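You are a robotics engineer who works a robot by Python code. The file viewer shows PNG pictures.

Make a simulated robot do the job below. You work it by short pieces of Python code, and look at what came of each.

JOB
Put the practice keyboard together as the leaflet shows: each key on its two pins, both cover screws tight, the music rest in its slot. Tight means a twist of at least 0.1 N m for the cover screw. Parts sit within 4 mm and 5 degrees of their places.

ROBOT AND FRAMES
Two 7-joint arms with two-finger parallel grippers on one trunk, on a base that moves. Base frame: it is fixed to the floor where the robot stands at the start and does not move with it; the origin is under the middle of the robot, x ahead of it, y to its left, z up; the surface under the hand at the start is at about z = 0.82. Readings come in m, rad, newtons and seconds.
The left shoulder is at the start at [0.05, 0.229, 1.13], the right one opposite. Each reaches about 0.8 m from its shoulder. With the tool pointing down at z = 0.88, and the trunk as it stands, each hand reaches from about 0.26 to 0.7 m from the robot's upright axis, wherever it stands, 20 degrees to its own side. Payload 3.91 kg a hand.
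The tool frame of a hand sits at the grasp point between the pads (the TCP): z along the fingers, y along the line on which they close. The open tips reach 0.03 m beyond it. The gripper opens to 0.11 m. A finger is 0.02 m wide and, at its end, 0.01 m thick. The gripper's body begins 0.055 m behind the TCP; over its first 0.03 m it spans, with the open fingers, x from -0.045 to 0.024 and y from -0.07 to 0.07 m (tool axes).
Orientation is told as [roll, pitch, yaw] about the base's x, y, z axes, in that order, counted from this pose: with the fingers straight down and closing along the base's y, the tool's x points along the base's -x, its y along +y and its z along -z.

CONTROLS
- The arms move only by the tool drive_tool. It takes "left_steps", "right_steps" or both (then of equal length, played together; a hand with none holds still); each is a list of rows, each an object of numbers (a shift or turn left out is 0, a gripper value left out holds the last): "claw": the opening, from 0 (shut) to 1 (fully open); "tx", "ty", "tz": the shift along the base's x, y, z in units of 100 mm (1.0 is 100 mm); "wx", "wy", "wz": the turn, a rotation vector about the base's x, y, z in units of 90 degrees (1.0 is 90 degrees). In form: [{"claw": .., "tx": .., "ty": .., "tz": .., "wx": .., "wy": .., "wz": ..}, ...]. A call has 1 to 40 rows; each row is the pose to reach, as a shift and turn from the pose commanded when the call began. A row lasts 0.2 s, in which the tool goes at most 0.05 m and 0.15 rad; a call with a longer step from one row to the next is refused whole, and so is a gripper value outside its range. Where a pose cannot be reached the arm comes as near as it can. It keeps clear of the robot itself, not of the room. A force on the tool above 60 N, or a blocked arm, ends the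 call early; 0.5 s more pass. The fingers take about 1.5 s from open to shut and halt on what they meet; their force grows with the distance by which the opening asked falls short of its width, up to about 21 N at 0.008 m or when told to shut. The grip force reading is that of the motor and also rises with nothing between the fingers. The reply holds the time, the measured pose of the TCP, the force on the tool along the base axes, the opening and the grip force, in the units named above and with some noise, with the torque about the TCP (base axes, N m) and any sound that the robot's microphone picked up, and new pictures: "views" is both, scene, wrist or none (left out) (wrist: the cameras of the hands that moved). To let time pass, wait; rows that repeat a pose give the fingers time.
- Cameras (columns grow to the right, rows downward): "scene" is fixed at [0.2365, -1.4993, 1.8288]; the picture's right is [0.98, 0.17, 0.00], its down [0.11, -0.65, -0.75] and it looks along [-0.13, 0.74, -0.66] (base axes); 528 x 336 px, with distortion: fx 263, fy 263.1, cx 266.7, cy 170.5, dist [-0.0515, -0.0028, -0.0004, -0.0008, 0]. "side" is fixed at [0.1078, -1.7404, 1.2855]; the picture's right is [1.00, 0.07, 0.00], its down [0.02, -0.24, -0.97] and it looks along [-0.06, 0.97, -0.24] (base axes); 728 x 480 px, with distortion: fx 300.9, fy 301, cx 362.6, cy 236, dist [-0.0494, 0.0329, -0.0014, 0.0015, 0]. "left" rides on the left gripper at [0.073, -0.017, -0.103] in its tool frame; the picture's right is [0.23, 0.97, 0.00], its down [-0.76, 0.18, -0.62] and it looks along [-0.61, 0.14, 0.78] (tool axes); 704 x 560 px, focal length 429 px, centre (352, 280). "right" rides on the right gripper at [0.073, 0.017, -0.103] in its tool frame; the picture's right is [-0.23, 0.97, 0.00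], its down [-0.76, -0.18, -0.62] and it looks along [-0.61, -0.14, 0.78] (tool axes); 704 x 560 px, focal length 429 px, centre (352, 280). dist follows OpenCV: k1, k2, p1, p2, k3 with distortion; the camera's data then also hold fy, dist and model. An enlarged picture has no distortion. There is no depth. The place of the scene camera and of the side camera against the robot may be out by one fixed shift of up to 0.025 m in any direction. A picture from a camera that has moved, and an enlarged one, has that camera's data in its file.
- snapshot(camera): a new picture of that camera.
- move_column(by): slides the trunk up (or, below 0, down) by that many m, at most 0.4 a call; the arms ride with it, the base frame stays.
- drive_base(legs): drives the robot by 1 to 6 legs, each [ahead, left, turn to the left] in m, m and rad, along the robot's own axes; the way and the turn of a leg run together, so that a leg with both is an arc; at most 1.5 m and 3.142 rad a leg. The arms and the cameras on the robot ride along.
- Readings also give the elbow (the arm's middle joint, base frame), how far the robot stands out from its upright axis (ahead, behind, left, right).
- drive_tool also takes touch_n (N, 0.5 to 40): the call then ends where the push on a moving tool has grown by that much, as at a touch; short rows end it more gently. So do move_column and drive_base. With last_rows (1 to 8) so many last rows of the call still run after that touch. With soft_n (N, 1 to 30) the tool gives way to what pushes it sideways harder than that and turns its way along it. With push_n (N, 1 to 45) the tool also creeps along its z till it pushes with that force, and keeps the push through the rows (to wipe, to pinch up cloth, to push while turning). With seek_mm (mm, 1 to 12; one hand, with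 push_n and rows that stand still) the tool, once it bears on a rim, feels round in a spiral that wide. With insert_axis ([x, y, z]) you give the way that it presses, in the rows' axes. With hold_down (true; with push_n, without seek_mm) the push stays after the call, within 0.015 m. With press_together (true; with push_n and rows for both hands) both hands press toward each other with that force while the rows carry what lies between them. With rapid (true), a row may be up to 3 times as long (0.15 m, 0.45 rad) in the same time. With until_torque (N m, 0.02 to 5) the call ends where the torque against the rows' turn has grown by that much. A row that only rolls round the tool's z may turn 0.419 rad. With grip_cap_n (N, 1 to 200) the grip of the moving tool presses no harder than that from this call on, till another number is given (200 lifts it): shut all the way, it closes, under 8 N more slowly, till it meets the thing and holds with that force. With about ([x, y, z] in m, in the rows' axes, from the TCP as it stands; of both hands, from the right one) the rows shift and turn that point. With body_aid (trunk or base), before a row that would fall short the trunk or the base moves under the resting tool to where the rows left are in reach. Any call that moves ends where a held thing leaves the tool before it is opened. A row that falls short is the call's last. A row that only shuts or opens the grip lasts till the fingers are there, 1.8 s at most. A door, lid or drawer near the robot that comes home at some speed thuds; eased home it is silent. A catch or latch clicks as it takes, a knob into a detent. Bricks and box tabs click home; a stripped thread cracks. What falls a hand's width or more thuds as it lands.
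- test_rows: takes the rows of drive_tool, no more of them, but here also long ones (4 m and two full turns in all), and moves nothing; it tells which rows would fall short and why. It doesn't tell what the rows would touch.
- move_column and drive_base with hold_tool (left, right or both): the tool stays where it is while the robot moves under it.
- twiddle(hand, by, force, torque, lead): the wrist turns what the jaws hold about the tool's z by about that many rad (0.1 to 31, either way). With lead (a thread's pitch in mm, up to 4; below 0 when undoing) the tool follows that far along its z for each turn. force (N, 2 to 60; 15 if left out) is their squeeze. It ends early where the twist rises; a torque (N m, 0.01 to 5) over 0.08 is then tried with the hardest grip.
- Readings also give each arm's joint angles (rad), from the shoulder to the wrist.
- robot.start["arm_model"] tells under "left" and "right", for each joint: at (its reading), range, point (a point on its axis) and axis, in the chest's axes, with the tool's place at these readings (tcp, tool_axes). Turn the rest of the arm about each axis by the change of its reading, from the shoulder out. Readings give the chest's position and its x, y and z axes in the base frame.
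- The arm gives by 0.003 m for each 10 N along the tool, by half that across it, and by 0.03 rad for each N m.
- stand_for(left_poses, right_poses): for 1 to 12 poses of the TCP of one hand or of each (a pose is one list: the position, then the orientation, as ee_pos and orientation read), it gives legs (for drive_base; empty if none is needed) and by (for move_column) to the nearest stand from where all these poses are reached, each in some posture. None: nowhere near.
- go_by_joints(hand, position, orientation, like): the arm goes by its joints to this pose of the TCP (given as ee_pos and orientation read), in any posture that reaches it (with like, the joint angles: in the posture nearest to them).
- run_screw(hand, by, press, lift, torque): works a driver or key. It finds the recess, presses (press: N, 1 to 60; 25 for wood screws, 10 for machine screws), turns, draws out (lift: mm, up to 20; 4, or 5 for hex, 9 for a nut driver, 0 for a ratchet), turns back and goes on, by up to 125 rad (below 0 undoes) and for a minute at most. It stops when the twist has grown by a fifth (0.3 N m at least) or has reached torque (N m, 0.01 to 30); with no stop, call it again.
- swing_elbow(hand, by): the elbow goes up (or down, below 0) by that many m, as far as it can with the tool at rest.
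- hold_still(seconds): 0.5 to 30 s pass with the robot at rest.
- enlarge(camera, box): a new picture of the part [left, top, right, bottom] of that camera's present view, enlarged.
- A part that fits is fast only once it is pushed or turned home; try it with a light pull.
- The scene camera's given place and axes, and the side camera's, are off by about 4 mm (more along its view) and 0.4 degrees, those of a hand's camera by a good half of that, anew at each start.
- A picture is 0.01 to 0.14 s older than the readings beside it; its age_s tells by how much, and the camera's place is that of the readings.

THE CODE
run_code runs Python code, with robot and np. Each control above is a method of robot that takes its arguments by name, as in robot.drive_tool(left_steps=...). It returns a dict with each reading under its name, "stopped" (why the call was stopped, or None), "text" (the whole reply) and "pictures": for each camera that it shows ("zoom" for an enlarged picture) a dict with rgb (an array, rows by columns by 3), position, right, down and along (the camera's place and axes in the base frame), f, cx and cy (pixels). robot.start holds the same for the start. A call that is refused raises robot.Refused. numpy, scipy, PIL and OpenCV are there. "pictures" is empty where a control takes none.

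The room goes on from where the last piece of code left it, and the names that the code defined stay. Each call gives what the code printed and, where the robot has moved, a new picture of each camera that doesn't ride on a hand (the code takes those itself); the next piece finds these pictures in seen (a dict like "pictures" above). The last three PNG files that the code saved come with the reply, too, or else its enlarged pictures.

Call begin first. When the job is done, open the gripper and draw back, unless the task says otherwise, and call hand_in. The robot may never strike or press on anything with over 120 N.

Request:
begin()

```text
The code runs in /workdir/runs/start0.
time: 0.0
left_ee_pos: [0.4068, 0.0871, 1.1141]
left_orientation: [0.0, 0.0, 0.002]
left_ft_force: [-0.4, 0.7, -0.4]
left_moment: [-0.01, 0.02, 0.01]
left_opening: 0.1101
left_grasp_force: 0.1
left_joint angles: [1.874, 0.501, -1.382, 1.749, -1.237, 1.843, -1.822]
left_elbow: [0.3202, 0.3601, 1.2178]
right_ee_pos: [0.3918, -0.277, 1.0936]
right_orientation: [0.001, -0.001, 0.0]
right_ft_force: [-0.2, 0.4, -0.8]
right_moment: [-0.03, -0.04, -0.02]
right_opening: 0.1102
right_grasp_force: 0.1
right_joint angles: [-0.368, 2.346, 0.534, 1.939, -0.885, 1.361, -2.494]
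right_elbow: [0.1459, -0.4439, 1.3351]
trunk travel left (down, up): [-0.35, 0.153]
robot x, y, heading: [0.0012, -0.0005, -0.003]
stands out: [0.452, 0.295, 0.423, 0.518]
chest position: [0.0007, 0.0007, 1.1291]
chest axes: [[1.0, 0.0, 0.0], [0.0, 1.0, 0.0], [0.0, 0.0, 1.0]]
at 0 s; pictures: scene, side
```

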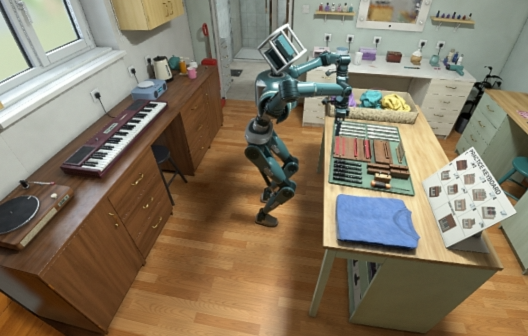

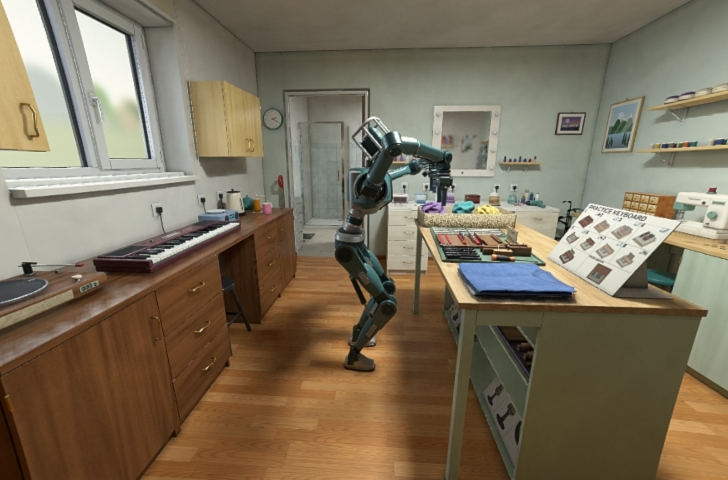

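```python
from PIL import Image
import cv2, os
def save(p,name):
    Image.fromarray(np.asarray(p['rgb']).astype(np.uint8)).save(name)
a=robot.enlarge(camera='side',box=[540,190,690,305]); save(a['pictures']['zoom'],'a.png')
b=robot.enlarge(camera='scene',box=[415,140,525,255]); save(b['pictures']['zoom'],'b.png')
c=robot.enlarge(camera='scene',box=[320,110,430,205]); save(c['pictures']['zoom'],'c.png')
print(a['text']); print(a['pictures']['zoom']['rgb'].shape)
print(robot.start.keys()); print(robot.start['arm_model'])
```

```text
4.10 times; it has an f, cx and cy of its own
(479, 728, 3)
dict_keys(['stopped', 'text', 'time', 'left_ee_pos', 'left_orientation', 'left_ft_force', 'left_moment', 'left_opening', 'left_grasp_force', 'left_joint angles', 'left_elbow', 'right_ee_pos', 'right_orientation', 'right_ft_force', 'right_moment', 'right_opening', 'right_grasp_force', 'right_joint angles', 'right_elbow', 'trunk travel left (down, up)', 'robot x, y, heading', 'stands out', 'chest position', 'chest axes', 'pictures', 'arm_model'])
{'left': {'at': [1.87431, 0.50178, -1.38195, 1.74812, -1.23814, 1.84289, -1.82247], 'range': [[-1.15192, 2.96706], [-0.40143, 2.56563], [-2.56563, 2.56563], [0.03491, 2.51327], [-2.86234, 2.86234], [-2.00713, 2.00713], [-3.00197, 3.00197]], 'point': [[0.05, 0.1646, 0.0], [0.05, 0.229, 0.0], [0.1278, 0.2737, 0.0244], [0.3173, 0.3609, 0.0877], [0.3582, 0.2778, 0.1198], [0.4074, 0.0875, 0.1747], [0.4074, 0.0875, 0.1197]], 'axis': [[0.0, -1.0, 0.0], [-0.2989, 0.0, 0.9543], [-0.8367, -0.4809, -0.2621], [0.3798, -0.1646, -0.9103], [-0.2409, 0.9325, -0.2691], [0.9682, 0.2501, 0.0], [-0.0001, 0.0004, 1.0]], 'slides': [False, False, False, False, False, False, False], 'tcp': [0.4074, 0.0875, -0.0153], 'tool_axes': [[-1.0, -0.0011, -0.0001], [-0.0011, 1.0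, -0.0004], [0.0001, -0.0004, -1.0]]}, 'right': {'at': [-0.36879, 2.34555, 0.53425, 1.93941, -0.88488, 1.36118, -2.4946], 'range': [[-1.15192, 2.96706], [-0.40143, 2.56563], [-2.56563, 2.56563], [0.03491, 2.51327], [-2.86234, 2.86234], [-2.00713, 2.00713], [-3.00197, 3.00197]], 'point': [[0.05, -0.1646, 0.0], [0.05, -0.229, 0.0], [0.0735, -0.2955, 0.0607], [0.1469, -0.4434, 0.2029], [0.2332, -0.3975, 0.1953], [0.3924, -0.2772, 0.1528], [0.3924, -0.2772, 0.0978]], 'axis': [[0.0, -1.0, 0.0], [-0.9327, 0.0, 0.3605], [0.2522, -0.7146, 0.6525], [-0.2532, 0.6021, 0.7572], [0.7804, 0.5897, -0.208], [-0.6028, 0.7979, 0.0004], [-0.0002, 0.0004, -1.0]], 'slides': [False, False, False, False, False, False, False], 'tcp': [0.3924, -0.2772, -0.0372], 'tool_axes': [[-1.0, -0.0001, 0.0002], [-0.0001, 1.0, 0.0004], [-0.0002, 0.0004, -1.0]]}}
at 0 s; pictures: a.png, b.png, c.png
```

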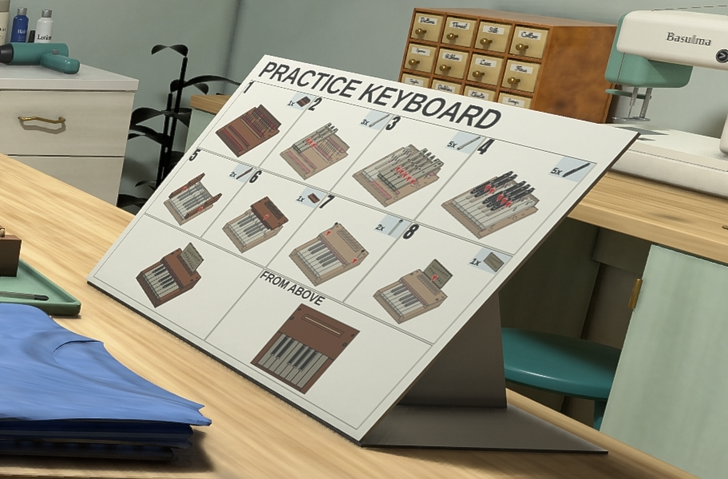

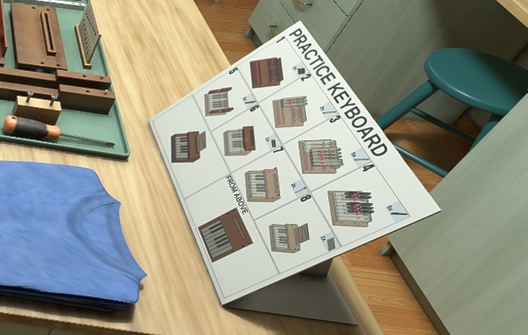

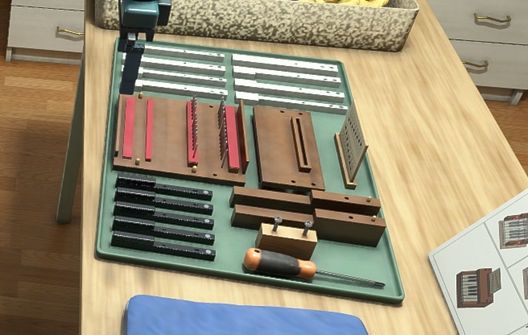

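```python
l=robot.snapshot(camera='left'); save(l['pictures']['left'],'a.png')
r=robot.snapshot(camera='right'); save(r['pictures']['right'],'b.png')
print({k:v for k,v in l['pictures']['left'].items() if k!='rgb'})
print({k:v for k,v in r['pictures']['right'].items() if k!='rgb'})
print({k:v for k,v in robot.start['pictures']['scene'].items() if k!='rgb'})
print(l['text'])
```

```text
{'position': array([0.3334, 0.0709, 1.2185]), 'right': array([-0.2279,  0.9737, -0.0014]), 'down': array([0.7612, 0.179 , 0.6232]), 'along': array([ 0.6071,  0.141 , -0.782 ]), 'f': 428.8, 'cx': 352.0, 'cy': 280.0, 'age_s': 0.107}
{'position': array([ 0.3201, -0.2595,  1.1958]), 'right': array([ 2.273e-01,  9.738e-01, -3.000e-04]), 'down': array([ 0.7616, -0.1776,  0.6231]), 'along': array([ 0.6068, -0.1418, -0.7821]), 'f': 428.8, 'cx': 352.0, 'cy': 280.0, 'age_s': 0.096}
{'position': array([ 0.2365, -1.4993,  1.8288]), 'right': array([0.985 , 0.1726, 0.    ]), 'down': array([ 0.1145, -0.6537, -0.7481]), 'along': array([-0.1291,  0.7369, -0.6636]), 'f': 263.0, 'cx': 266.7, 'cy': 170.5, 'fy': 263.1, 'dist': array([-0.0515, -0.0028, -0.0004, -0.0008,  0.    ]), 'model': 'radial', 'age_s': 0.118}
taken
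at 0 s; pictures: a.png, b.png
```

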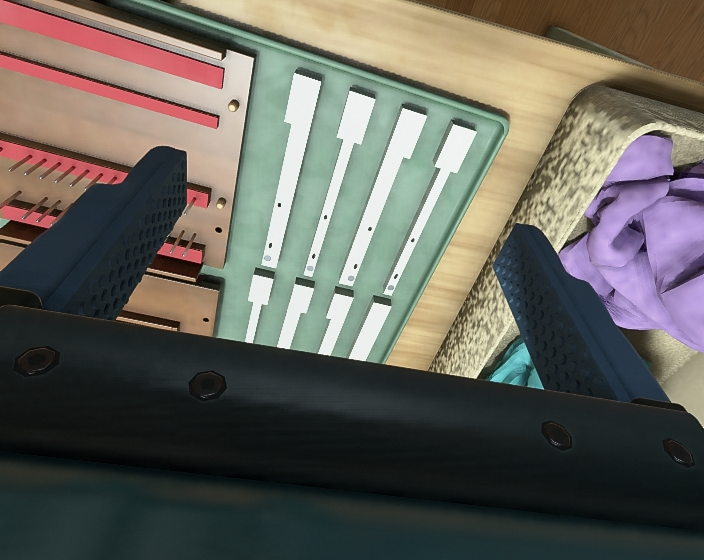

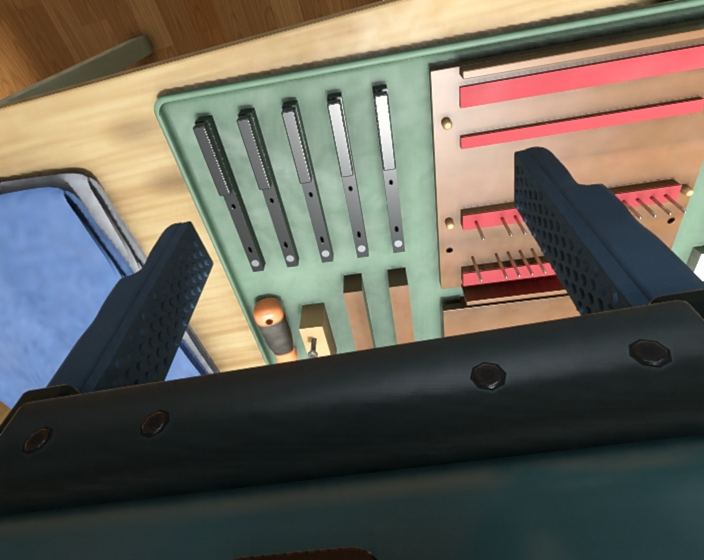

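```python
a=robot.enlarge(camera='side',box=[555,200,665,272]); save(a['pictures']['zoom'],'a.png')
b=robot.enlarge(camera='side',box=[555,230,665,302]); save(b['pictures']['zoom'],'b.png')
c=robot.enlarge(camera='scene',box=[435,150,515,205]); save(c['pictures']['zoom'],'c.png')
print(a['text'],b['text'],c['text'])
```

```text
6.55 times; it has an f, cx and cy of its own 6.54 times; it has an f, cx and cy of its own 5.74 times; it has an f, cx and cy of its own
at 0 s; pictures: a.png, b.png, c.png
```

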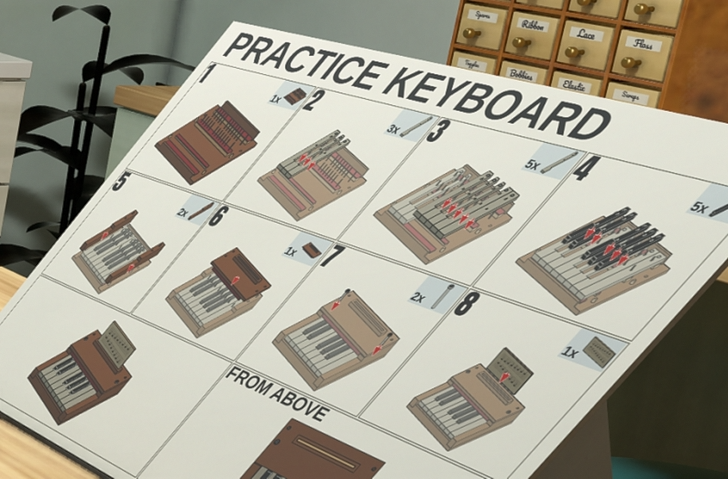

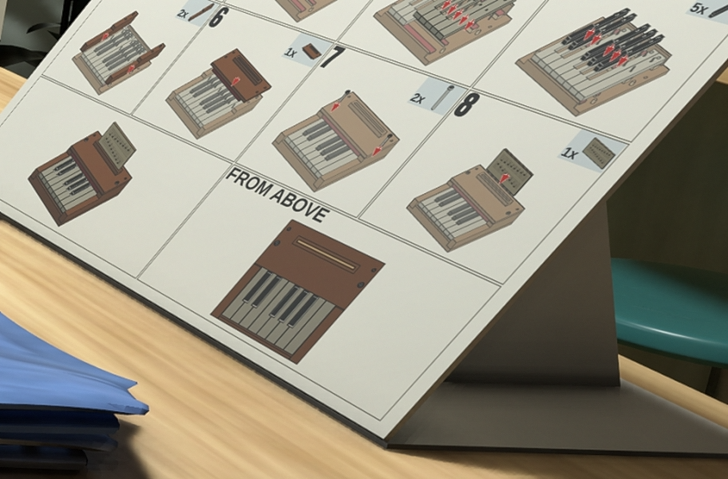

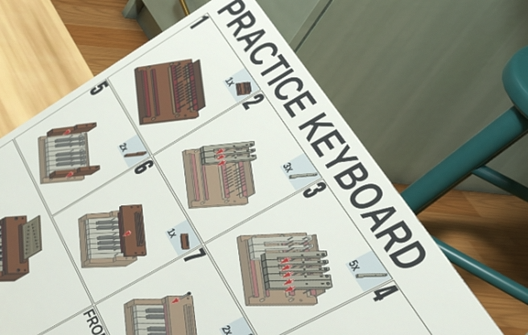

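```python
from scipy.spatial.transform import Rotation as Rot
import time, pickle
np.set_printoptions(precision=4,suppress=True,linewidth=150)
R0=np.diag([-1.,1,-1])
def ori2R(o): return Rot.from_euler('xyz',o).as_matrix()@R0
def R2ori(R): return Rot.from_matrix(R@R0.T).as_euler('xyz')
def RR(roll=0,pitch=0,yaw=0): return ori2R(np.radians([roll,pitch,yaw]))
S={'last':robot.start}
def upd(r):
    if 'left_ee_pos' in r: S['last']=r
    return r
def pose(h):
    r=S['last']; return np.array(r[h+'_ee_pos']),ori2R(r[h+'_orientation'])
def ray(p,u,v):
    if 'dist' in p and p.get('dist') is not None and np.any(p['dist']):
        K=np.array([[p['f'],0,p['cx']],[0,p.get('fy',p['f']),p['cy']],[0,0,1]])
        x,y=cv2.undistortPoints(np.array([[[u,v]]],float),K,np.array(p['dist']))[0,0]
    else:
        x=(u-p['cx'])/p['f']; y=(v-p['cy'])/p['f']
    d=np.array(p['along'])+x*np.array(p['right'])+y*np.array(p['down'])
    return np.array(p['position']),d/np.linalg.norm(d)
def onz(p,u,v,z):
    o,d=ray(p,u,v); return o+d*(z-o[2])/d[2]
def tri(obs):
    A=np.zeros((3,3));b=np.zeros(3)
    rs=[ray(*o) for o in obs]
    for o,d in rs:
        M=np.eye(3)-np.outer(d,d);A+=M;b+=M@o
    X=np.linalg.solve(A,b)
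    return X,[float(np.linalg.norm(np.cross(X-o,d))) for o,d in rs]
def proj(p,X):
    X=np.asarray(X,float)-np.array(p['position'])
    z=X@np.array(p['along'])
    return np.stack([p['cx']+p['f']*(X@np.array(p['right']))/z,p['cy']+p['f']*(X@np.array(p['down']))/z],-1)
sc=robot.start['pictures']['scene']; sd=robot.start['pictures']['side']
print('leaflet corners',tri([(sc,477,147),(sd,590,203)]),tri([(sc,516,212),(sd,682,222)]),tri([(sc,446,248),(sd,613,296)]),tri([(sc,421,181),(sd,548,258)]))
L=l['pictures']['left'];Rr=r['pictures']['right']
print(tri([(L,220,203),(Rr,689,193)]))
print(tri([(L,218,230),(Rr,671,221)]))
for uv in [(165,95),(447,123),(449,224),(449,250)]: print(onz(Rr,*uv,0.83))
for uv in [(507,117),(233,105)]: print(onz(L,*uv,0.83))
```

```text
leaflet corners (array([ 1.0563, -0.3447,  1.1028]), [0.012011223992478079, 0.012011223992477933]) (array([ 1.0523, -0.7563,  1.0978]), [0.0020752700888795965, 0.0020752700888796976]) (array([ 0.896 , -0.7679,  0.8434]), [0.004920830501812389, 0.0049208305018122464]) (array([ 0.9013, -0.3368,  0.837 ]), [0.0003573020493912821, 0.0003573020493912018])
(array([ 0.5588, -0.0083,  0.8491]), [0.0016457437317902721, 0.0016457437317901346])
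(array([ 0.5949, -0.0107,  0.84  ]), [0.00022102314796748423, 0.00022102314796759262])
[ 0.3824 -0.43    0.83  ]
[ 0.4571 -0.2092  0.83  ]
[ 0.5568 -0.2164  0.83  ]
[ 0.5881 -0.2192  0.83  ]
[0.4231 0.2328 0.83  ]
[ 0.4683 -0.005   0.83  ]
at 0 s; pictures: none, as the robot has not moved
```

```python
CMD={}
def mkrows(dp,rv,n,claw=None):
    rows=[]
    for i in range(1,n+1):
        f=i/n
        row=dict(tx=float(dp[0]*f*10),ty=float(dp[1]*f*10),tz=float(dp[2]*f*10),wx=float(rv[0]*f/(np.pi/2)),wy=float(rv[1]*f/(np.pi/2)),wz=float(rv[2]*f/(np.pi/2)))
        if claw is not None: row['claw']=float(claw)
        rows.append(row)
    return rows
def brief(r,h):
    return f"t={r['time']} stop={r['stopped']} pos={np.array(r[h+'_ee_pos'])} ori={np.degrees(r[h+'_orientation']).round(2)} F={r[h+'_ft_force']} M={r[h+'_moment']} op={r[h+'_opening']} g={r[h+'_grasp_force']}"
def rel(h,dp=(0,0,0),rv=(0,0,0),claw=None,step=0.03,astep=0.12,hold=0,v=True,**kw):
    dp=np.array(dp,float);rv=np.array(rv,float)
    n=int(max(1,np.ceil(np.linalg.norm(dp)/step-1e-9),np.ceil(np.linalg.norm(rv)/astep-1e-9)))
    n=min(n,40-hold)
    rows=mkrows(dp,rv,n,claw); rows+= [dict(rows[-1]) for _ in range(hold)]
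    r=upd(robot.drive_tool(**{h+'_steps':rows},**kw))
    if v: print(h[0],brief(r,h))
    return r
def goto(h,pos=None,R=None,**kw):
    p,Rc=pose(h)
    dp=np.zeros(3) if pos is None else np.array(pos)-p
    rv=np.zeros(3) if R is None else Rot.from_matrix(R@Rc.T).as_rotvec()
    return rel(h,dp,rv,**kw)
def test(h,pos,R):
    p,Rc=pose(h)
    dp=np.array(pos)-p; rv=Rot.from_matrix(R@Rc.T).as_rotvec()
    n=int(max(1,np.ceil(np.linalg.norm(dp)/0.04),np.ceil(np.linalg.norm(rv)/0.14)))
    return robot.test_rows(**{h+'_steps':mkrows(dp,rv,n)})['text']
PIC={}
def snap(cam,name,box=None):
    if box is None:
        r=robot.snapshot(camera=cam); p=r['pictures'][cam]
    else:
        r=robot.enlarge(camera=cam,box=[int(b) for b in box]); p=r['pictures']['zoom']
    p=dict(p); p['cam']=cam
    if cam in('left','right'): p['tcp']=pose(cam)
    PIC[name]=p; save(p,name+'.png'); return p
print(test('right',[0.58,-0.45,1.15],RR(0,-35,0)))
r=goto('right',[0.58,-0.45,1.15],RR(0,-35,0))
print(r['text'])
snap('right','a');
```

```text
every row is in reach
r t=2.3 stop=None pos=[ 0.5796 -0.4503  1.1479] ori=[  0.   -35.07  -0.23] F=[-0.2, 0.5, 0.9] M=[-0.04, 0.0, 0.01] op=0.1102 g=0.0
time: 2.3
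left_ee_pos: [0.4068, 0.087, 1.1141]
left_orientation: [0.0, 0.0, 0.002]
left_ft_force: [0.1, 0.2, 0.4]
left_moment: [-0.02, 0.01, 0.01]
left_opening: 0.1101
left_grasp_force: 0.1
left_joint angles: [1.874, 0.503, -1.382, 1.749, -1.237, 1.843, -1.822]
left_elbow: [0.3202, 0.3601, 1.2178]
right_ee_pos: [0.5796, -0.4503, 1.1479]
right_orientation: [0.0, -0.612, -0.004]
right_ft_force: [-0.2, 0.5, 0.9]
right_moment: [-0.04, 0.0, 0.01]
right_opening: 0.1102
right_grasp_force: 0.0
right_joint angles: [-0.586, 2.222, 0.579, 1.316, -1.112, 0.997, -2.997]
right_elbow: [0.1744, -0.4717, 1.2841]
right joints allow a turn about the tool's z of: [6.283, 0.0]
trunk travel left (down, up): [-0.35, 0.153]
robot x, y, heading: [0.0012, -0.0005, -0.003]
stands out: [0.606, 0.295, 0.423, 0.538]
chest position: [0.0007, 0.0007, 1.1291]
chest axes: [[1.0, 0.0, 0.0], [0.0, 1.0, 0.0], [0.0, 0.0, 1.0]]
at 2 s; pictures: scene, side, a.png
```

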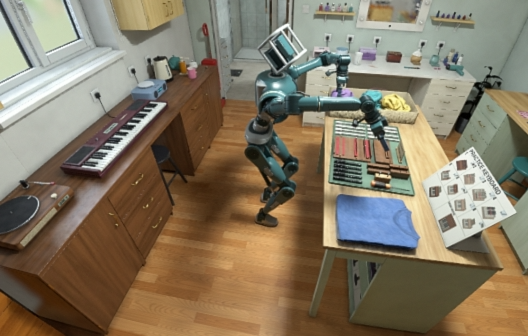

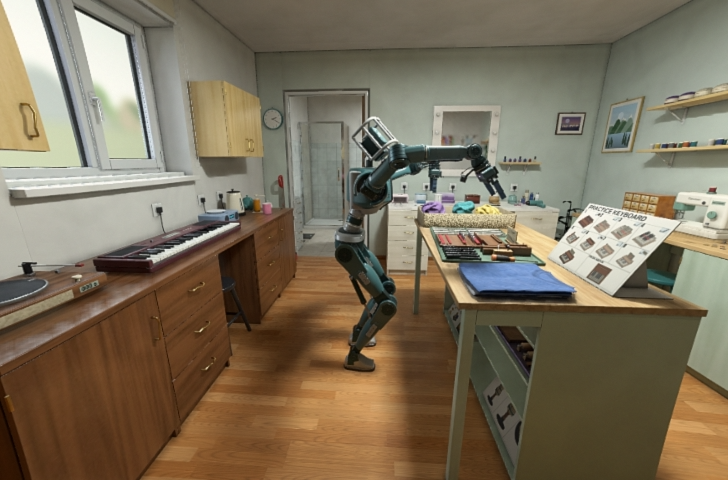

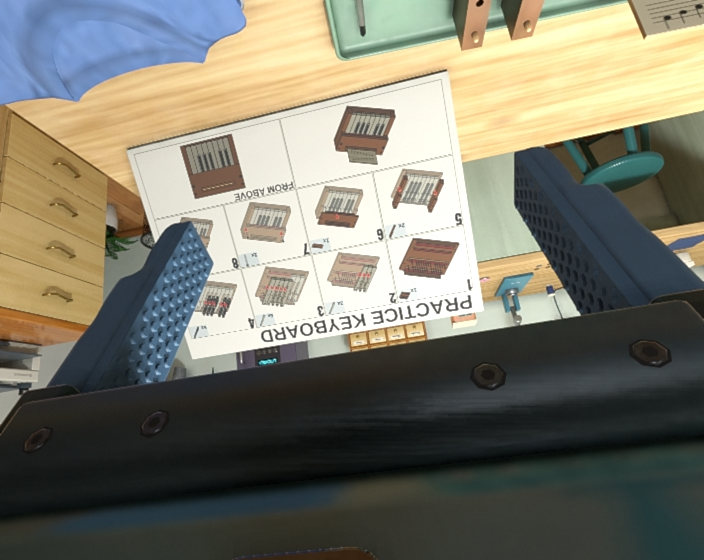

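```python
def zooms(cam,boxes,rot=False,names='abc'):
    for n,b in zip(names,boxes):
        p=snap(cam,n,b)
        if rot: Image.fromarray(p['rgb'][::-1,::-1]).save(n+'.png')
r=goto('right',[0.62,-0.50,1.15],RR(0,-38,-5))
p=snap('right','a')
for X in [[0.896,-0.768,0.843],[0.901,-0.337,0.837],[1.056,-0.345,1.10],[1.052,-0.756,1.098]]: print(proj(p,X))
```

```text
r t=3.7 stop=None pos=[ 0.6193 -0.4986  1.1518] ori=[ -0.06 -37.76  -5.16] F=[-0.1, 0.3, -0.1] M=[-0.03, 0.0, -0.02] op=0.1102 g=0.0
[167.179  123.6623]
[535.8613   2.4397]
[564.2912 284.5115]
[254.2937 338.5717]
at 4 s; pictures: scene, side, a.png
```

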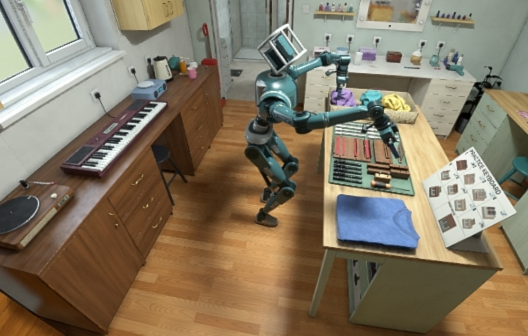

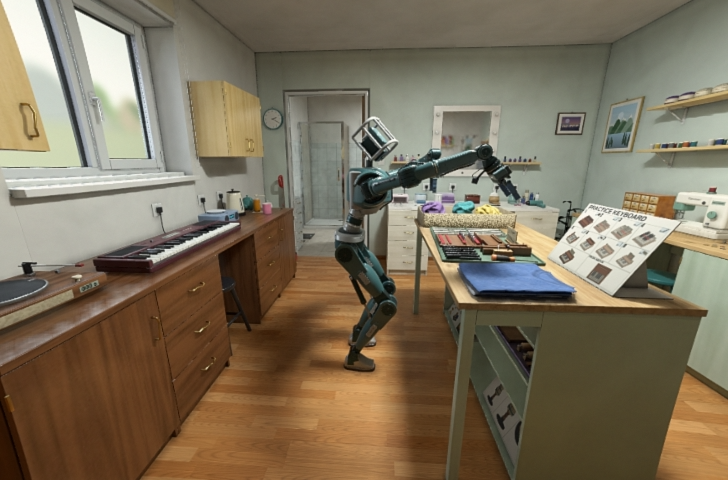

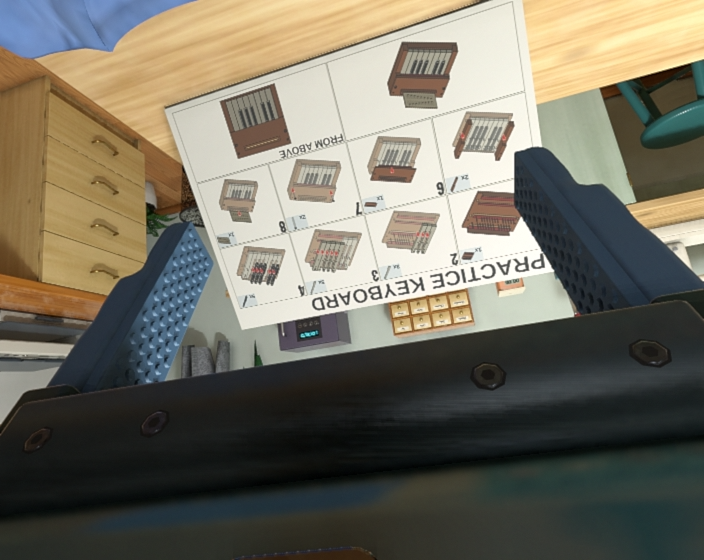

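```python
zooms('right',[[355,190,470,282],[280,205,395,297],[210,220,325,312]],rot=True)
```

```text
at 4 s; pictures: a.png, b.png, c.png
```

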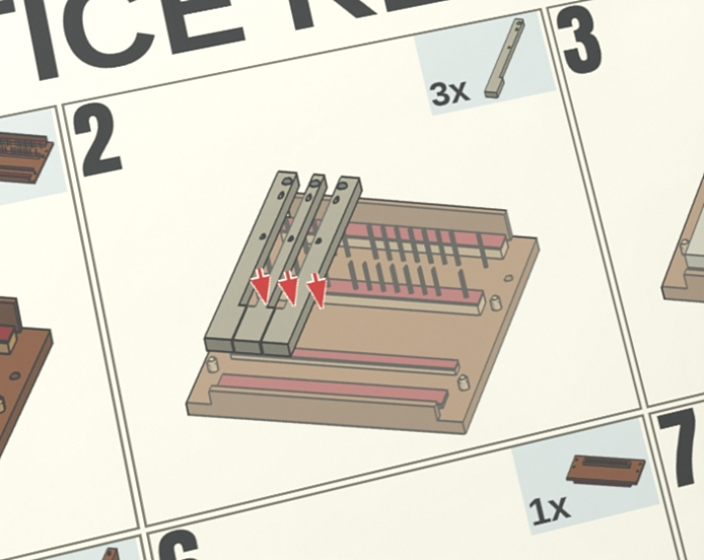

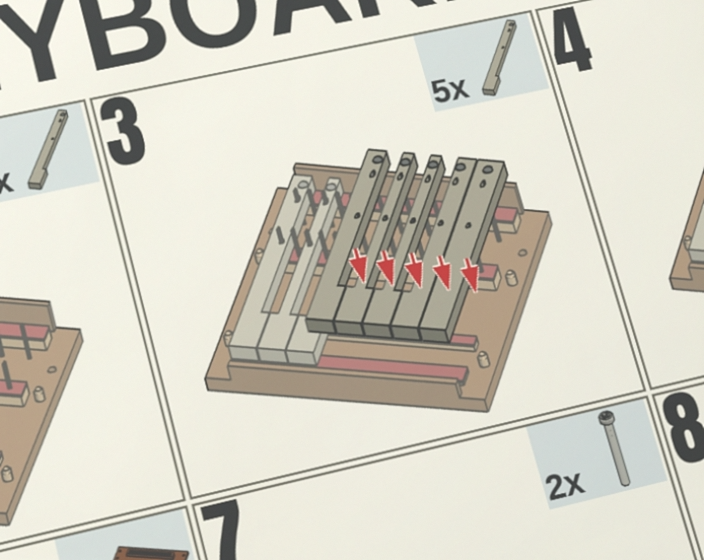

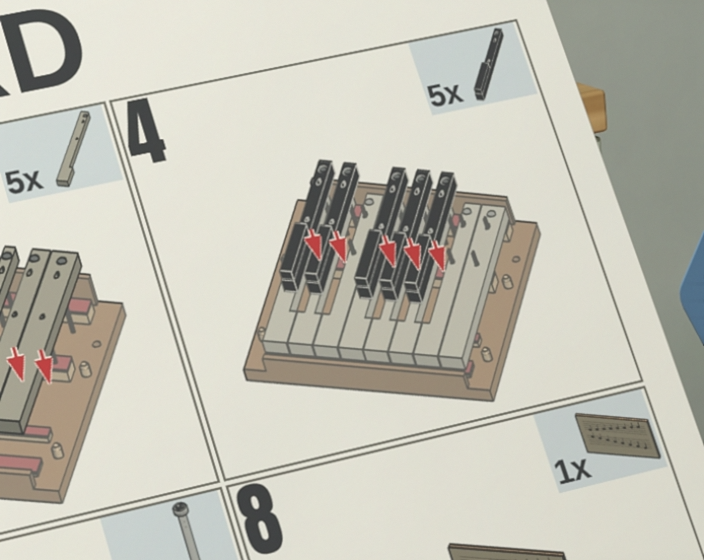

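```python
zooms('right',[[425,100,545,196],[340,122,460,218],[260,140,380,236]],rot=True)
```

```text
at 4 s; pictures: a.png, b.png, c.png
```

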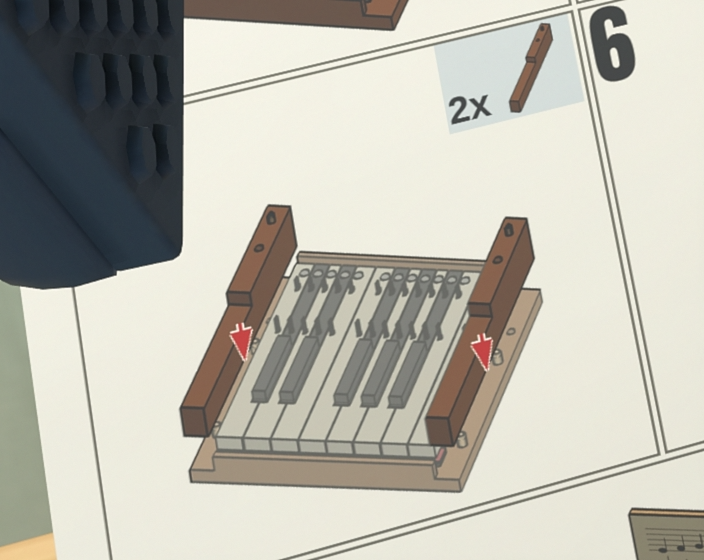

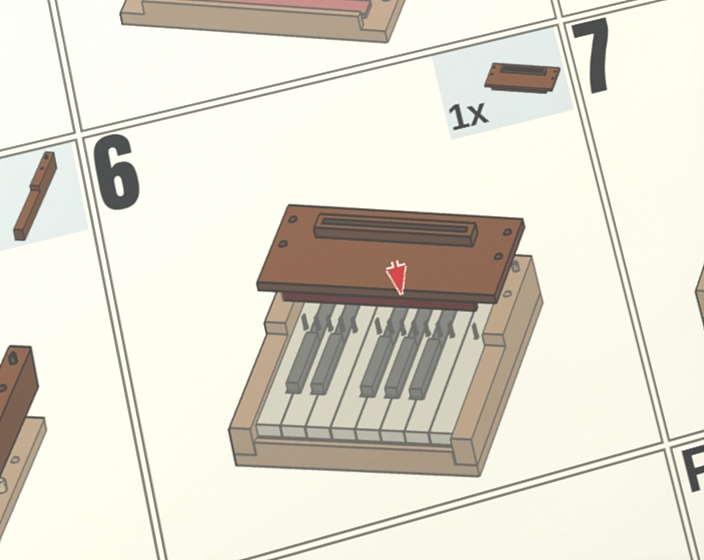

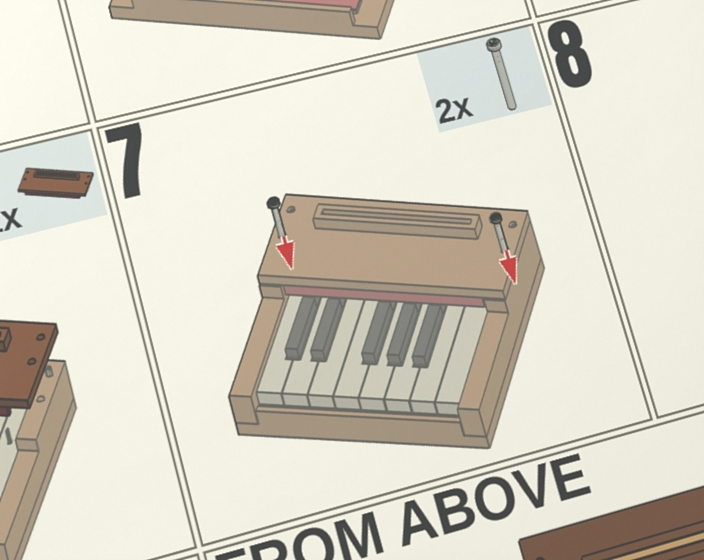

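```python
zooms('right',[[185,160,300,252],[365,28,485,124],[195,72,315,168]],rot=True)
```

```text
at 4 s; pictures: a.png, b.png, c.png
```

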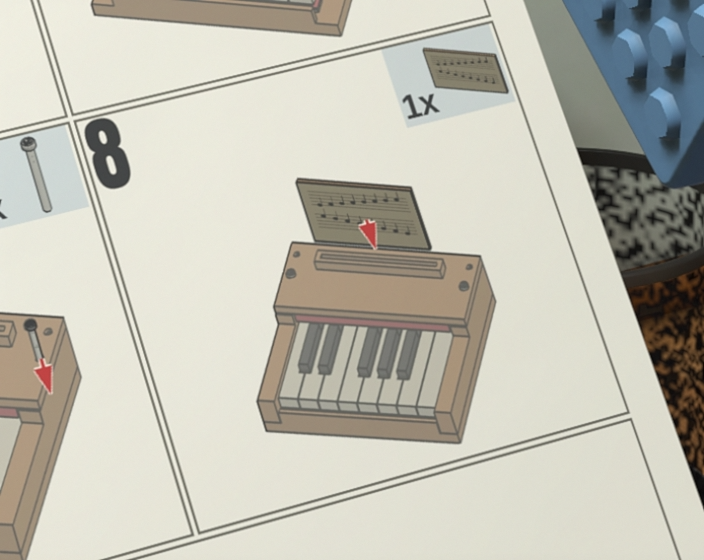

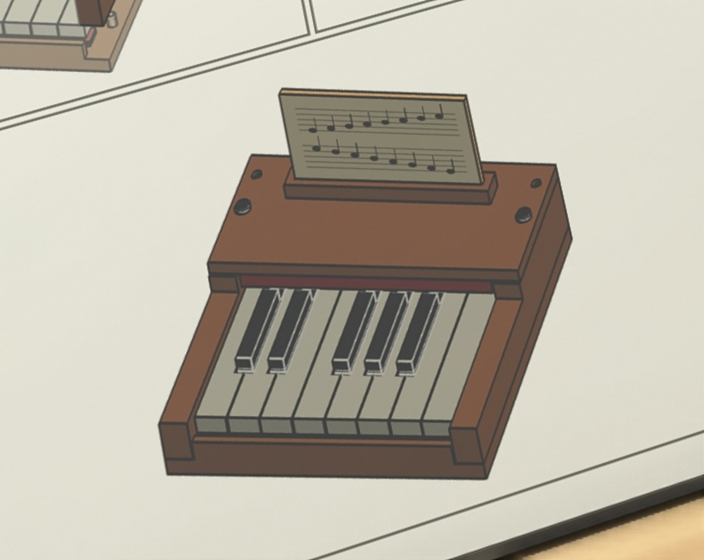

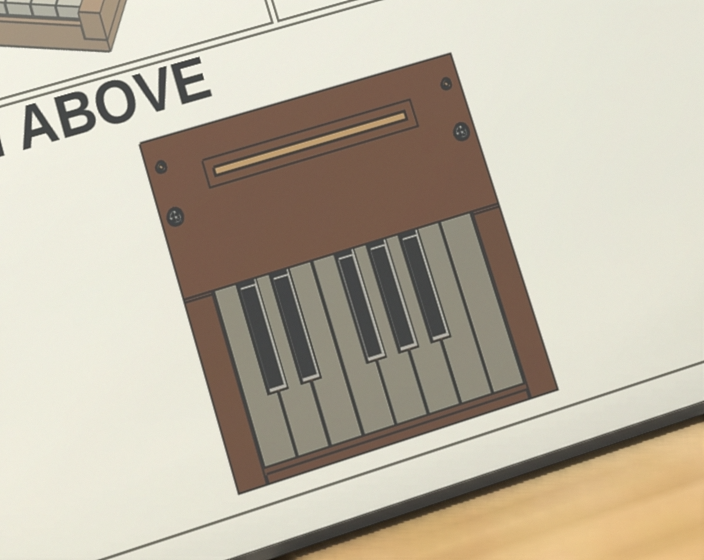

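```python
print(test('right',[0.55,-0.30,1.08],RR(0,15,10)))
r=goto('right',[0.55,-0.30,1.08],RR(0,15,10))
print(r['right_joint angles'])
snap('right','r1')
r=goto('left',[0.52,0.10,1.08],RR(0,15,-10))
print(r['left_joint angles'])
snap('left','l1');
```

```text
right hand would fall short: row 7 (row 7: joint 1, 2, 7 at its end (1 is at the shoulder); short by 0.021 m and 0.087 rad; another posture of the arm reaches the last pose; with body_aid the robot looks for a place from which the rows are in reach)
r t=5.7 stop=None pos=[ 0.5554 -0.3174  1.0846] ori=[-0.46 10.03  9.  ] F=[0.1, -0.7, 0.4] M=[-0.01, 0.01, -0.02] op=0.1102 g=0.0
[-1.155, 2.559, 1.216, 0.934, -1.208, 1.861, -2.986]
l t=7.0 stop=None pos=[0.52   0.1001 1.0817] ori=[ 0.   15.07 -9.91] F=[-0.3, -0.3, -0.6] M=[0.05, 0.0, -0.03] op=0.1101 g=0.0
[1.902, 0.234, -1.726, 0.998, -1.107, 1.901, -2.524]
at 7 s; pictures: scene, side, r1.png, l1.png
```

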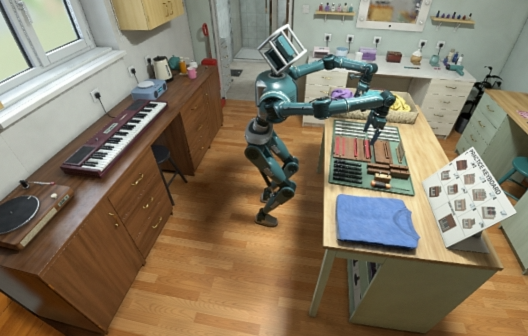

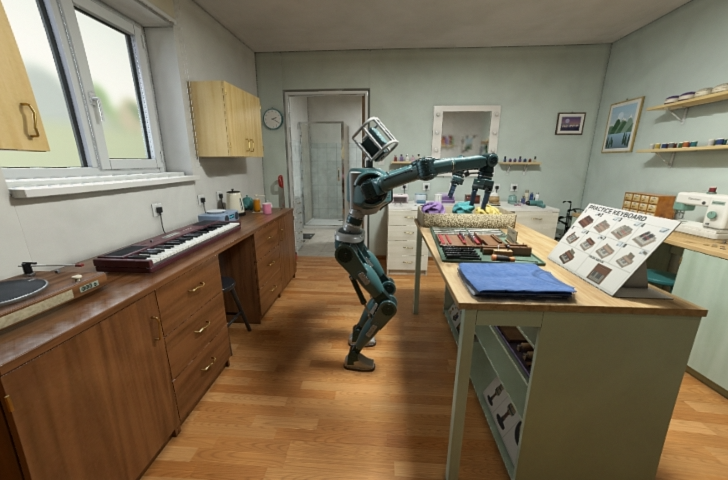

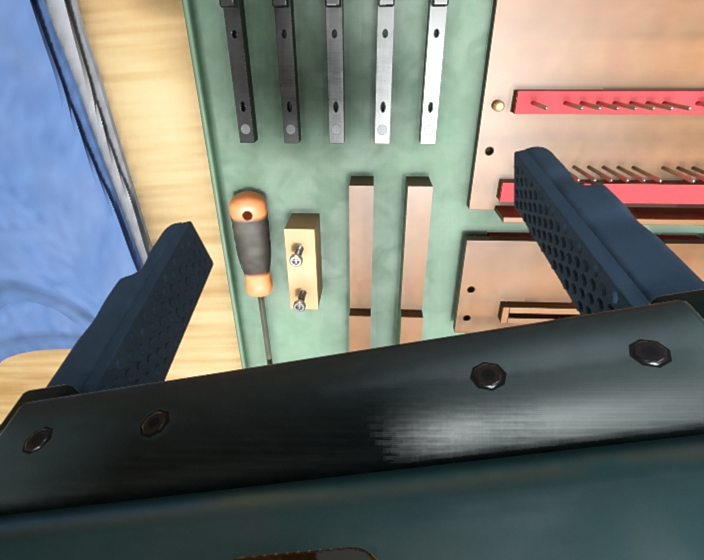

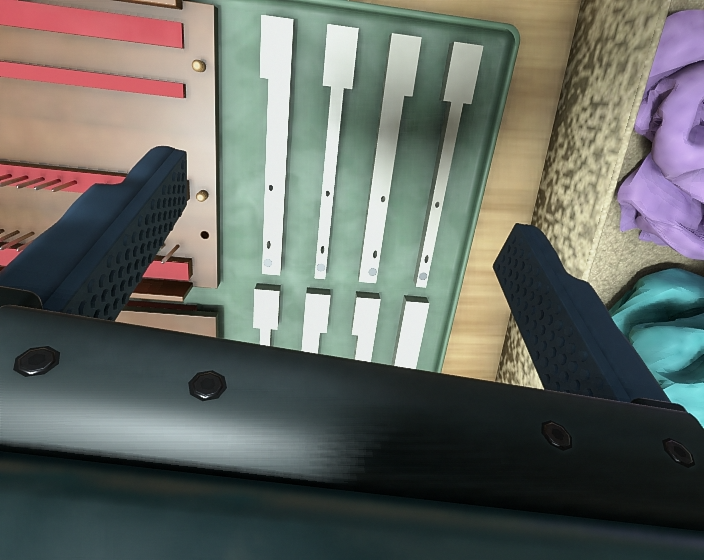

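```python
AM=robot.start['arm_model']
from scipy.optimize import least_squares
def fk(h,q,chest=None):
    m=AM[h]; T=np.eye(4); pts=[]
    for i in range(7):
        a=np.array(m['axis'][i]);a=a/np.linalg.norm(a);p=np.array(m['point'][i])
        pts.append(T[:3,:3]@p+T[:3,3])
        Ri=Rot.from_rotvec(a*(q[i]-m['at'][i])).as_matrix()
        Ti=np.eye(4);Ti[:3,:3]=Ri;Ti[:3,3]=p-Ri@p
        T=T@Ti
    P=T[:3,:3]@np.array(m['tcp'])+T[:3,3]; R=T[:3,:3]@np.array(m['tool_axes']).T
    c=np.array(S['last']['chest position']) if chest is None else np.array(chest)
    A=np.array(S['last']['chest axes']).T
    return c+A@P,A@R,[c+A@p for p in pts]
def ik(h,pos,R,q0,chest=None,w=0.002):
    rg=np.array(AM[h]['range'])
    def f(q):
        P,Rq,_=fk(h,q,chest); return np.r_[(P-pos),0.2*Rot.from_matrix(Rq@R.T).as_rotvec(),w*(q-q0)]
    s=least_squares(f,np.clip(q0,rg[:,0]+1e-3,rg[:,1]-1e-3),bounds=(rg[:,0],rg[:,1]))
    return s.x,np.linalg.norm(s.fun[:6]),min((s.x-rg[:,0]).min(),(rg[:,1]-s.x).min())
for h in('left','right'):
    P,R,pts=fk(h,S['last'][h+'_joint angles']); print(P,pose(h)[0],np.degrees(R2ori(R)))
rng=np.random.default_rng(0)
for h,y in(('left',-0.05),('right',-0.15)):
  for yaw in (0,180):
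    print(h,yaw)
    out=[]
    rg=np.array(AM[h]['range'])
    for k in range(25):
        q0=rng.uniform(rg[:,0],rg[:,1])*0.8
        q,e,m=ik(h,np.array([0.52,y,0.89]),RR(0,0,yaw),q0,w=0.0005)
        if e<0.002: out.append((m,q))
    for m,q in sorted(out,key=lambda t:-t[0])[:6]: print(round(m,2),q.round(2),fk(h,q)[2][3].round(3))
zooms('left',[[240,170,400,298],[130,140,290,268]])
zooms('right',[[215,170,375,330]],names='c')
```

```text
[0.5203 0.1007 1.0808] [0.52   0.1001 1.0817] [ 0.036  15.1194 -9.8739]
[ 0.5547 -0.3181  1.085 ] [ 0.5557 -0.3173  1.0849] [-0.4362 10.1184  9.0054]
left 0
0.38 [ 1.51 -0.03 -1.64  1.04  1.55 -1.48  1.07] [0.358 0.202 1.107]
0.37 [ 1.41 -0.03 -1.47  1.04 -1.76  1.58 -2.09] [0.355 0.201 1.081]
0.37 [ 1.55 -0.03 -1.72  1.04 -1.51  1.44 -2.08] [0.358 0.201 1.119]
0.36 [ 1.6  -0.04 -1.81  1.04 -1.42  1.38 -2.08] [0.358 0.198 1.133]
0.35 [ 1.64 -0.05 -1.88  1.04 -1.35  1.34 -2.09] [0.358 0.195 1.143]
0.28 [ 1.78 -0.12 -2.15  1.04  2.1  -1.19  0.99] [0.35  0.176 1.182]
left 180
0.38 [ 1.48 -0.02 -1.6   1.04 -1.63  1.51  1.06] [0.357 0.202 1.101]
0.37 [ 1.4  -0.03 -1.44  1.04  1.36 -1.59 -2.09] [0.354 0.201 1.077]
0.37 [ 1.4  -0.03 -1.44  1.04 -1.79  1.6   1.05] [0.354 0.201 1.077]
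0.37 [ 1.58 -0.03 -1.76  1.04  1.67 -1.41 -2.08] [0.358 0.199 1.126]
0.36 [ 1.62 -0.05 -1.85  1.04 -1.38  1.36  1.06] [0.358 0.196 1.139]
0.35 [ 1.63 -0.05 -1.86  1.04 -1.36  1.35  1.05] [0.358 0.196 1.141]
right 0
0.62 [ 1.6   0.55 -1.77  1.47  1.62 -1.39  0.92] [ 0.324 -0.372  1.132]
0.59 [ 1.57  0.55 -1.73  1.47  1.59 -1.42  0.92] [ 0.324 -0.373  1.126]
0.53 [ 1.5   0.56 -1.62  1.47  1.52 -1.48  0.92] [ 0.322 -0.375  1.108]
0.43 [ 1.39  0.55 -1.46  1.47 -1.72  1.57 -2.23] [ 0.32  -0.374  1.082]
0.35 [ 1.88  0.43 -2.21  1.47 -1.2   1.12 -2.28] [ 0.327 -0.344  1.205]
0.13 [ 1.07  0.44 -0.94  1.47  1.05 -1.88  0.8 ] [ 0.306 -0.346  0.999]
right 180
0.65 [ 1.64  0.54 -1.83  1.47  1.65 -1.36 -2.23] [ 0.325 -0.37   1.142]
0.62 [ 1.6   0.55 -1.77  1.47 -1.52  1.39  0.92] [ 0.324 -0.372  1.133]
0.59 [ 1.57  0.55 -1.72  1.47 -1.56  1.42  0.92] [ 0.324 -0.373  1.125]
0.55 [ 1.52  0.55 -1.65  1.47  1.54 -1.46 -2.22] [ 0.323 -0.375  1.113]
0.54 [ 1.52  0.56 -1.64  1.47 -1.61  1.47  0.92] [ 0.323 -0.375  1.112]
0.53 [ 1.77  0.49 -2.03  1.47 -1.34  1.23  0.89] [ 0.327 -0.359  1.176]
at 7 s; pictures: a.png, b.png, c.png
```

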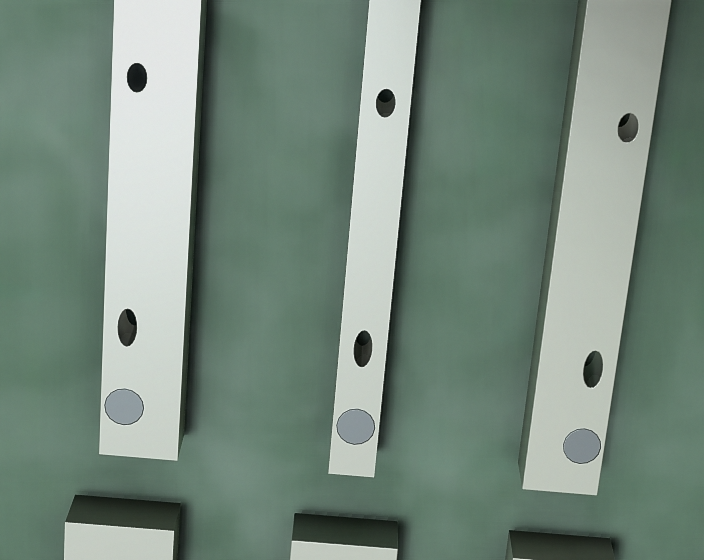

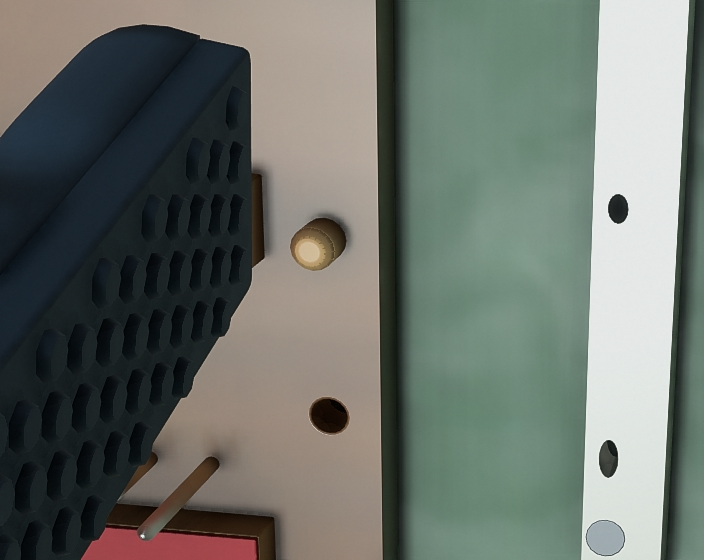

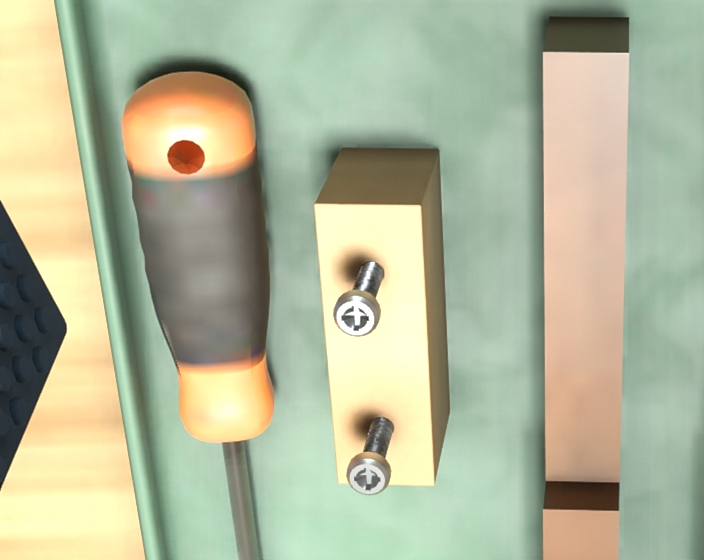

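```python
goto('left',[0.42,0.14,1.10],RR(0,0,0))
goto('right',[0.45,-0.30,1.12],RR(0,0,0))
q,e,m=ik('right',np.array([0.42,-0.28,1.10]),RR(0,0,0),np.array([1.87,0.55,-1.5,1.7,-1.3,1.7,-2.0]));print(q,e,m)
try:
    r=upd(robot.go_by_joints(hand='right',position=[0.42,-0.28,1.10],orientation=[0,0,0],like=[float(x) for x in q])); print(r['text'])
except robot.Refused as e: print(e)
```

```text
l t=8.2 stop=None pos=[0.4205 0.1404 1.0983] ori=[ 0.11 -0.52 -0.23] F=[-1.0, -0.2, 0.6] M=[0.0, 0.02, 0.01] op=0.1101 g=0.0
r t=9.5 stop=None pos=[ 0.4494 -0.302   1.1208] ori=[0.23 0.23 0.  ] F=[-0.3, -0.5, 0.2] M=[-0.03, -0.01, 0.01] op=0.1102 g=0.0
[ 1.9152  1.0152 -1.4866  1.8222 -1.2904  1.8849 -2.282 ] 1.0981471443812015e-05 0.1222386946366607
time: 15.2
left_ee_pos: [0.419, 0.1411, 1.0986]
left_orientation: [-0.001, -0.001, 0.004]
left_ft_force: [0.2, 0.2, -0.6]
left_moment: [0.02, 0.01, 0.01]
left_opening: 0.1101
left_grasp_force: 0.0
left_joint angles: [2.063, 0.658, -1.688, 1.792, -1.152, 1.667, -2.005]
left_elbow: [0.2797, 0.4058, 1.2517]
right_ee_pos: [0.42, -0.2796, 1.0993]
right_orientation: [0.005, -0.003, 0.002]
right_ft_force: [0.0, 0.7, 0.1]
right_moment: [0.01, 0.03, -0.02]
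right_opening: 0.1102
right_grasp_force: 0.1
right_joint angles: [1.897, 1.019, -1.471, 1.824, -1.299, 1.883, -2.286]
right_elbow: [0.2183, -0.4814, 1.1931]
trunk travel left (down, up): [-0.35, 0.153]
robot x, y, heading: [0.0012, -0.0005, -0.003]
stands out: [0.468, 0.295, 0.465, 0.547]
chest position: [-0.0004, -0.0006, 1.1326]
chest axes: [[1.0, 0.0, 0.0], [0.0, 1.0, 0.0], [0.0, 0.0, 1.0]]
at 15 s; pictures: scene, side
```

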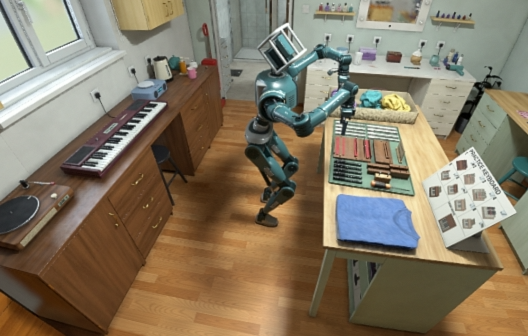

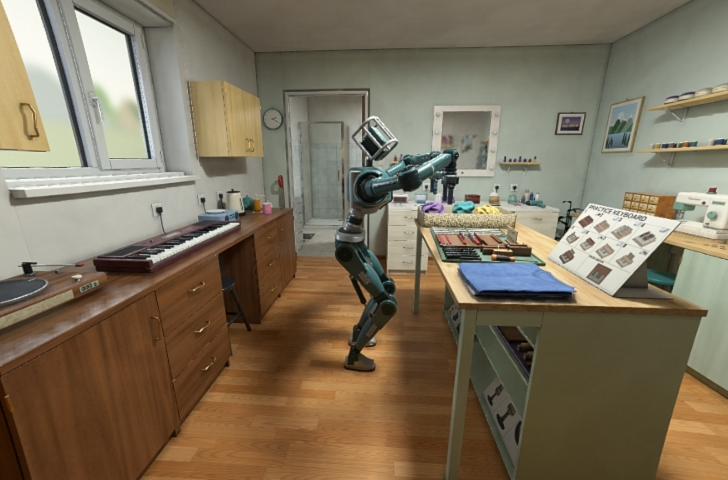

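```python
r=upd(robot.drive_base(legs=[[0.11,-0.10,0.0]])); print(r['text'])
snap('left','l2');snap('right','r2');
```

```text
time: 17.1
left_ee_pos: [0.5313, 0.0403, 1.1]
left_orientation: [-0.001, -0.001, 0.004]
left_ft_force: [1.2, -1.0, 0.3]
left_moment: [-0.02, 0.05, -0.02]
left_opening: 0.1101
left_grasp_force: 0.0
left_joint angles: [2.063, 0.658, -1.686, 1.792, -1.152, 1.667, -2.005]
left_elbow: [0.3881, 0.3023, 1.2505]
right_ee_pos: [0.531, -0.3792, 1.1]
right_orientation: [0.002, 0.002, 0.006]
right_ft_force: [0.4, -0.8, -0.2]
right_moment: [0.0, 0.02, 0.02]
right_opening: 0.1102
right_grasp_force: 0.0
right_joint angles: [1.895, 1.014, -1.471, 1.819, -1.299, 1.888, -2.286]
right_elbow: [0.3318, -0.5796, 1.191]
trunk travel left (down, up): [-0.352, 0.151]
robot x, y, heading: [0.1083, -0.0966, 0.002]
stands out: [0.469, 0.295, 0.465, 0.546]
chest position: [0.11, -0.0999, 1.1317]
chest axes: [[1.0, 0.0017, -0.0001], [-0.0017, 1.0, 0.0002], [0.0001, -0.0002, 1.0]]
at 17 s; pictures: scene, side, l2.png, r2.png
```

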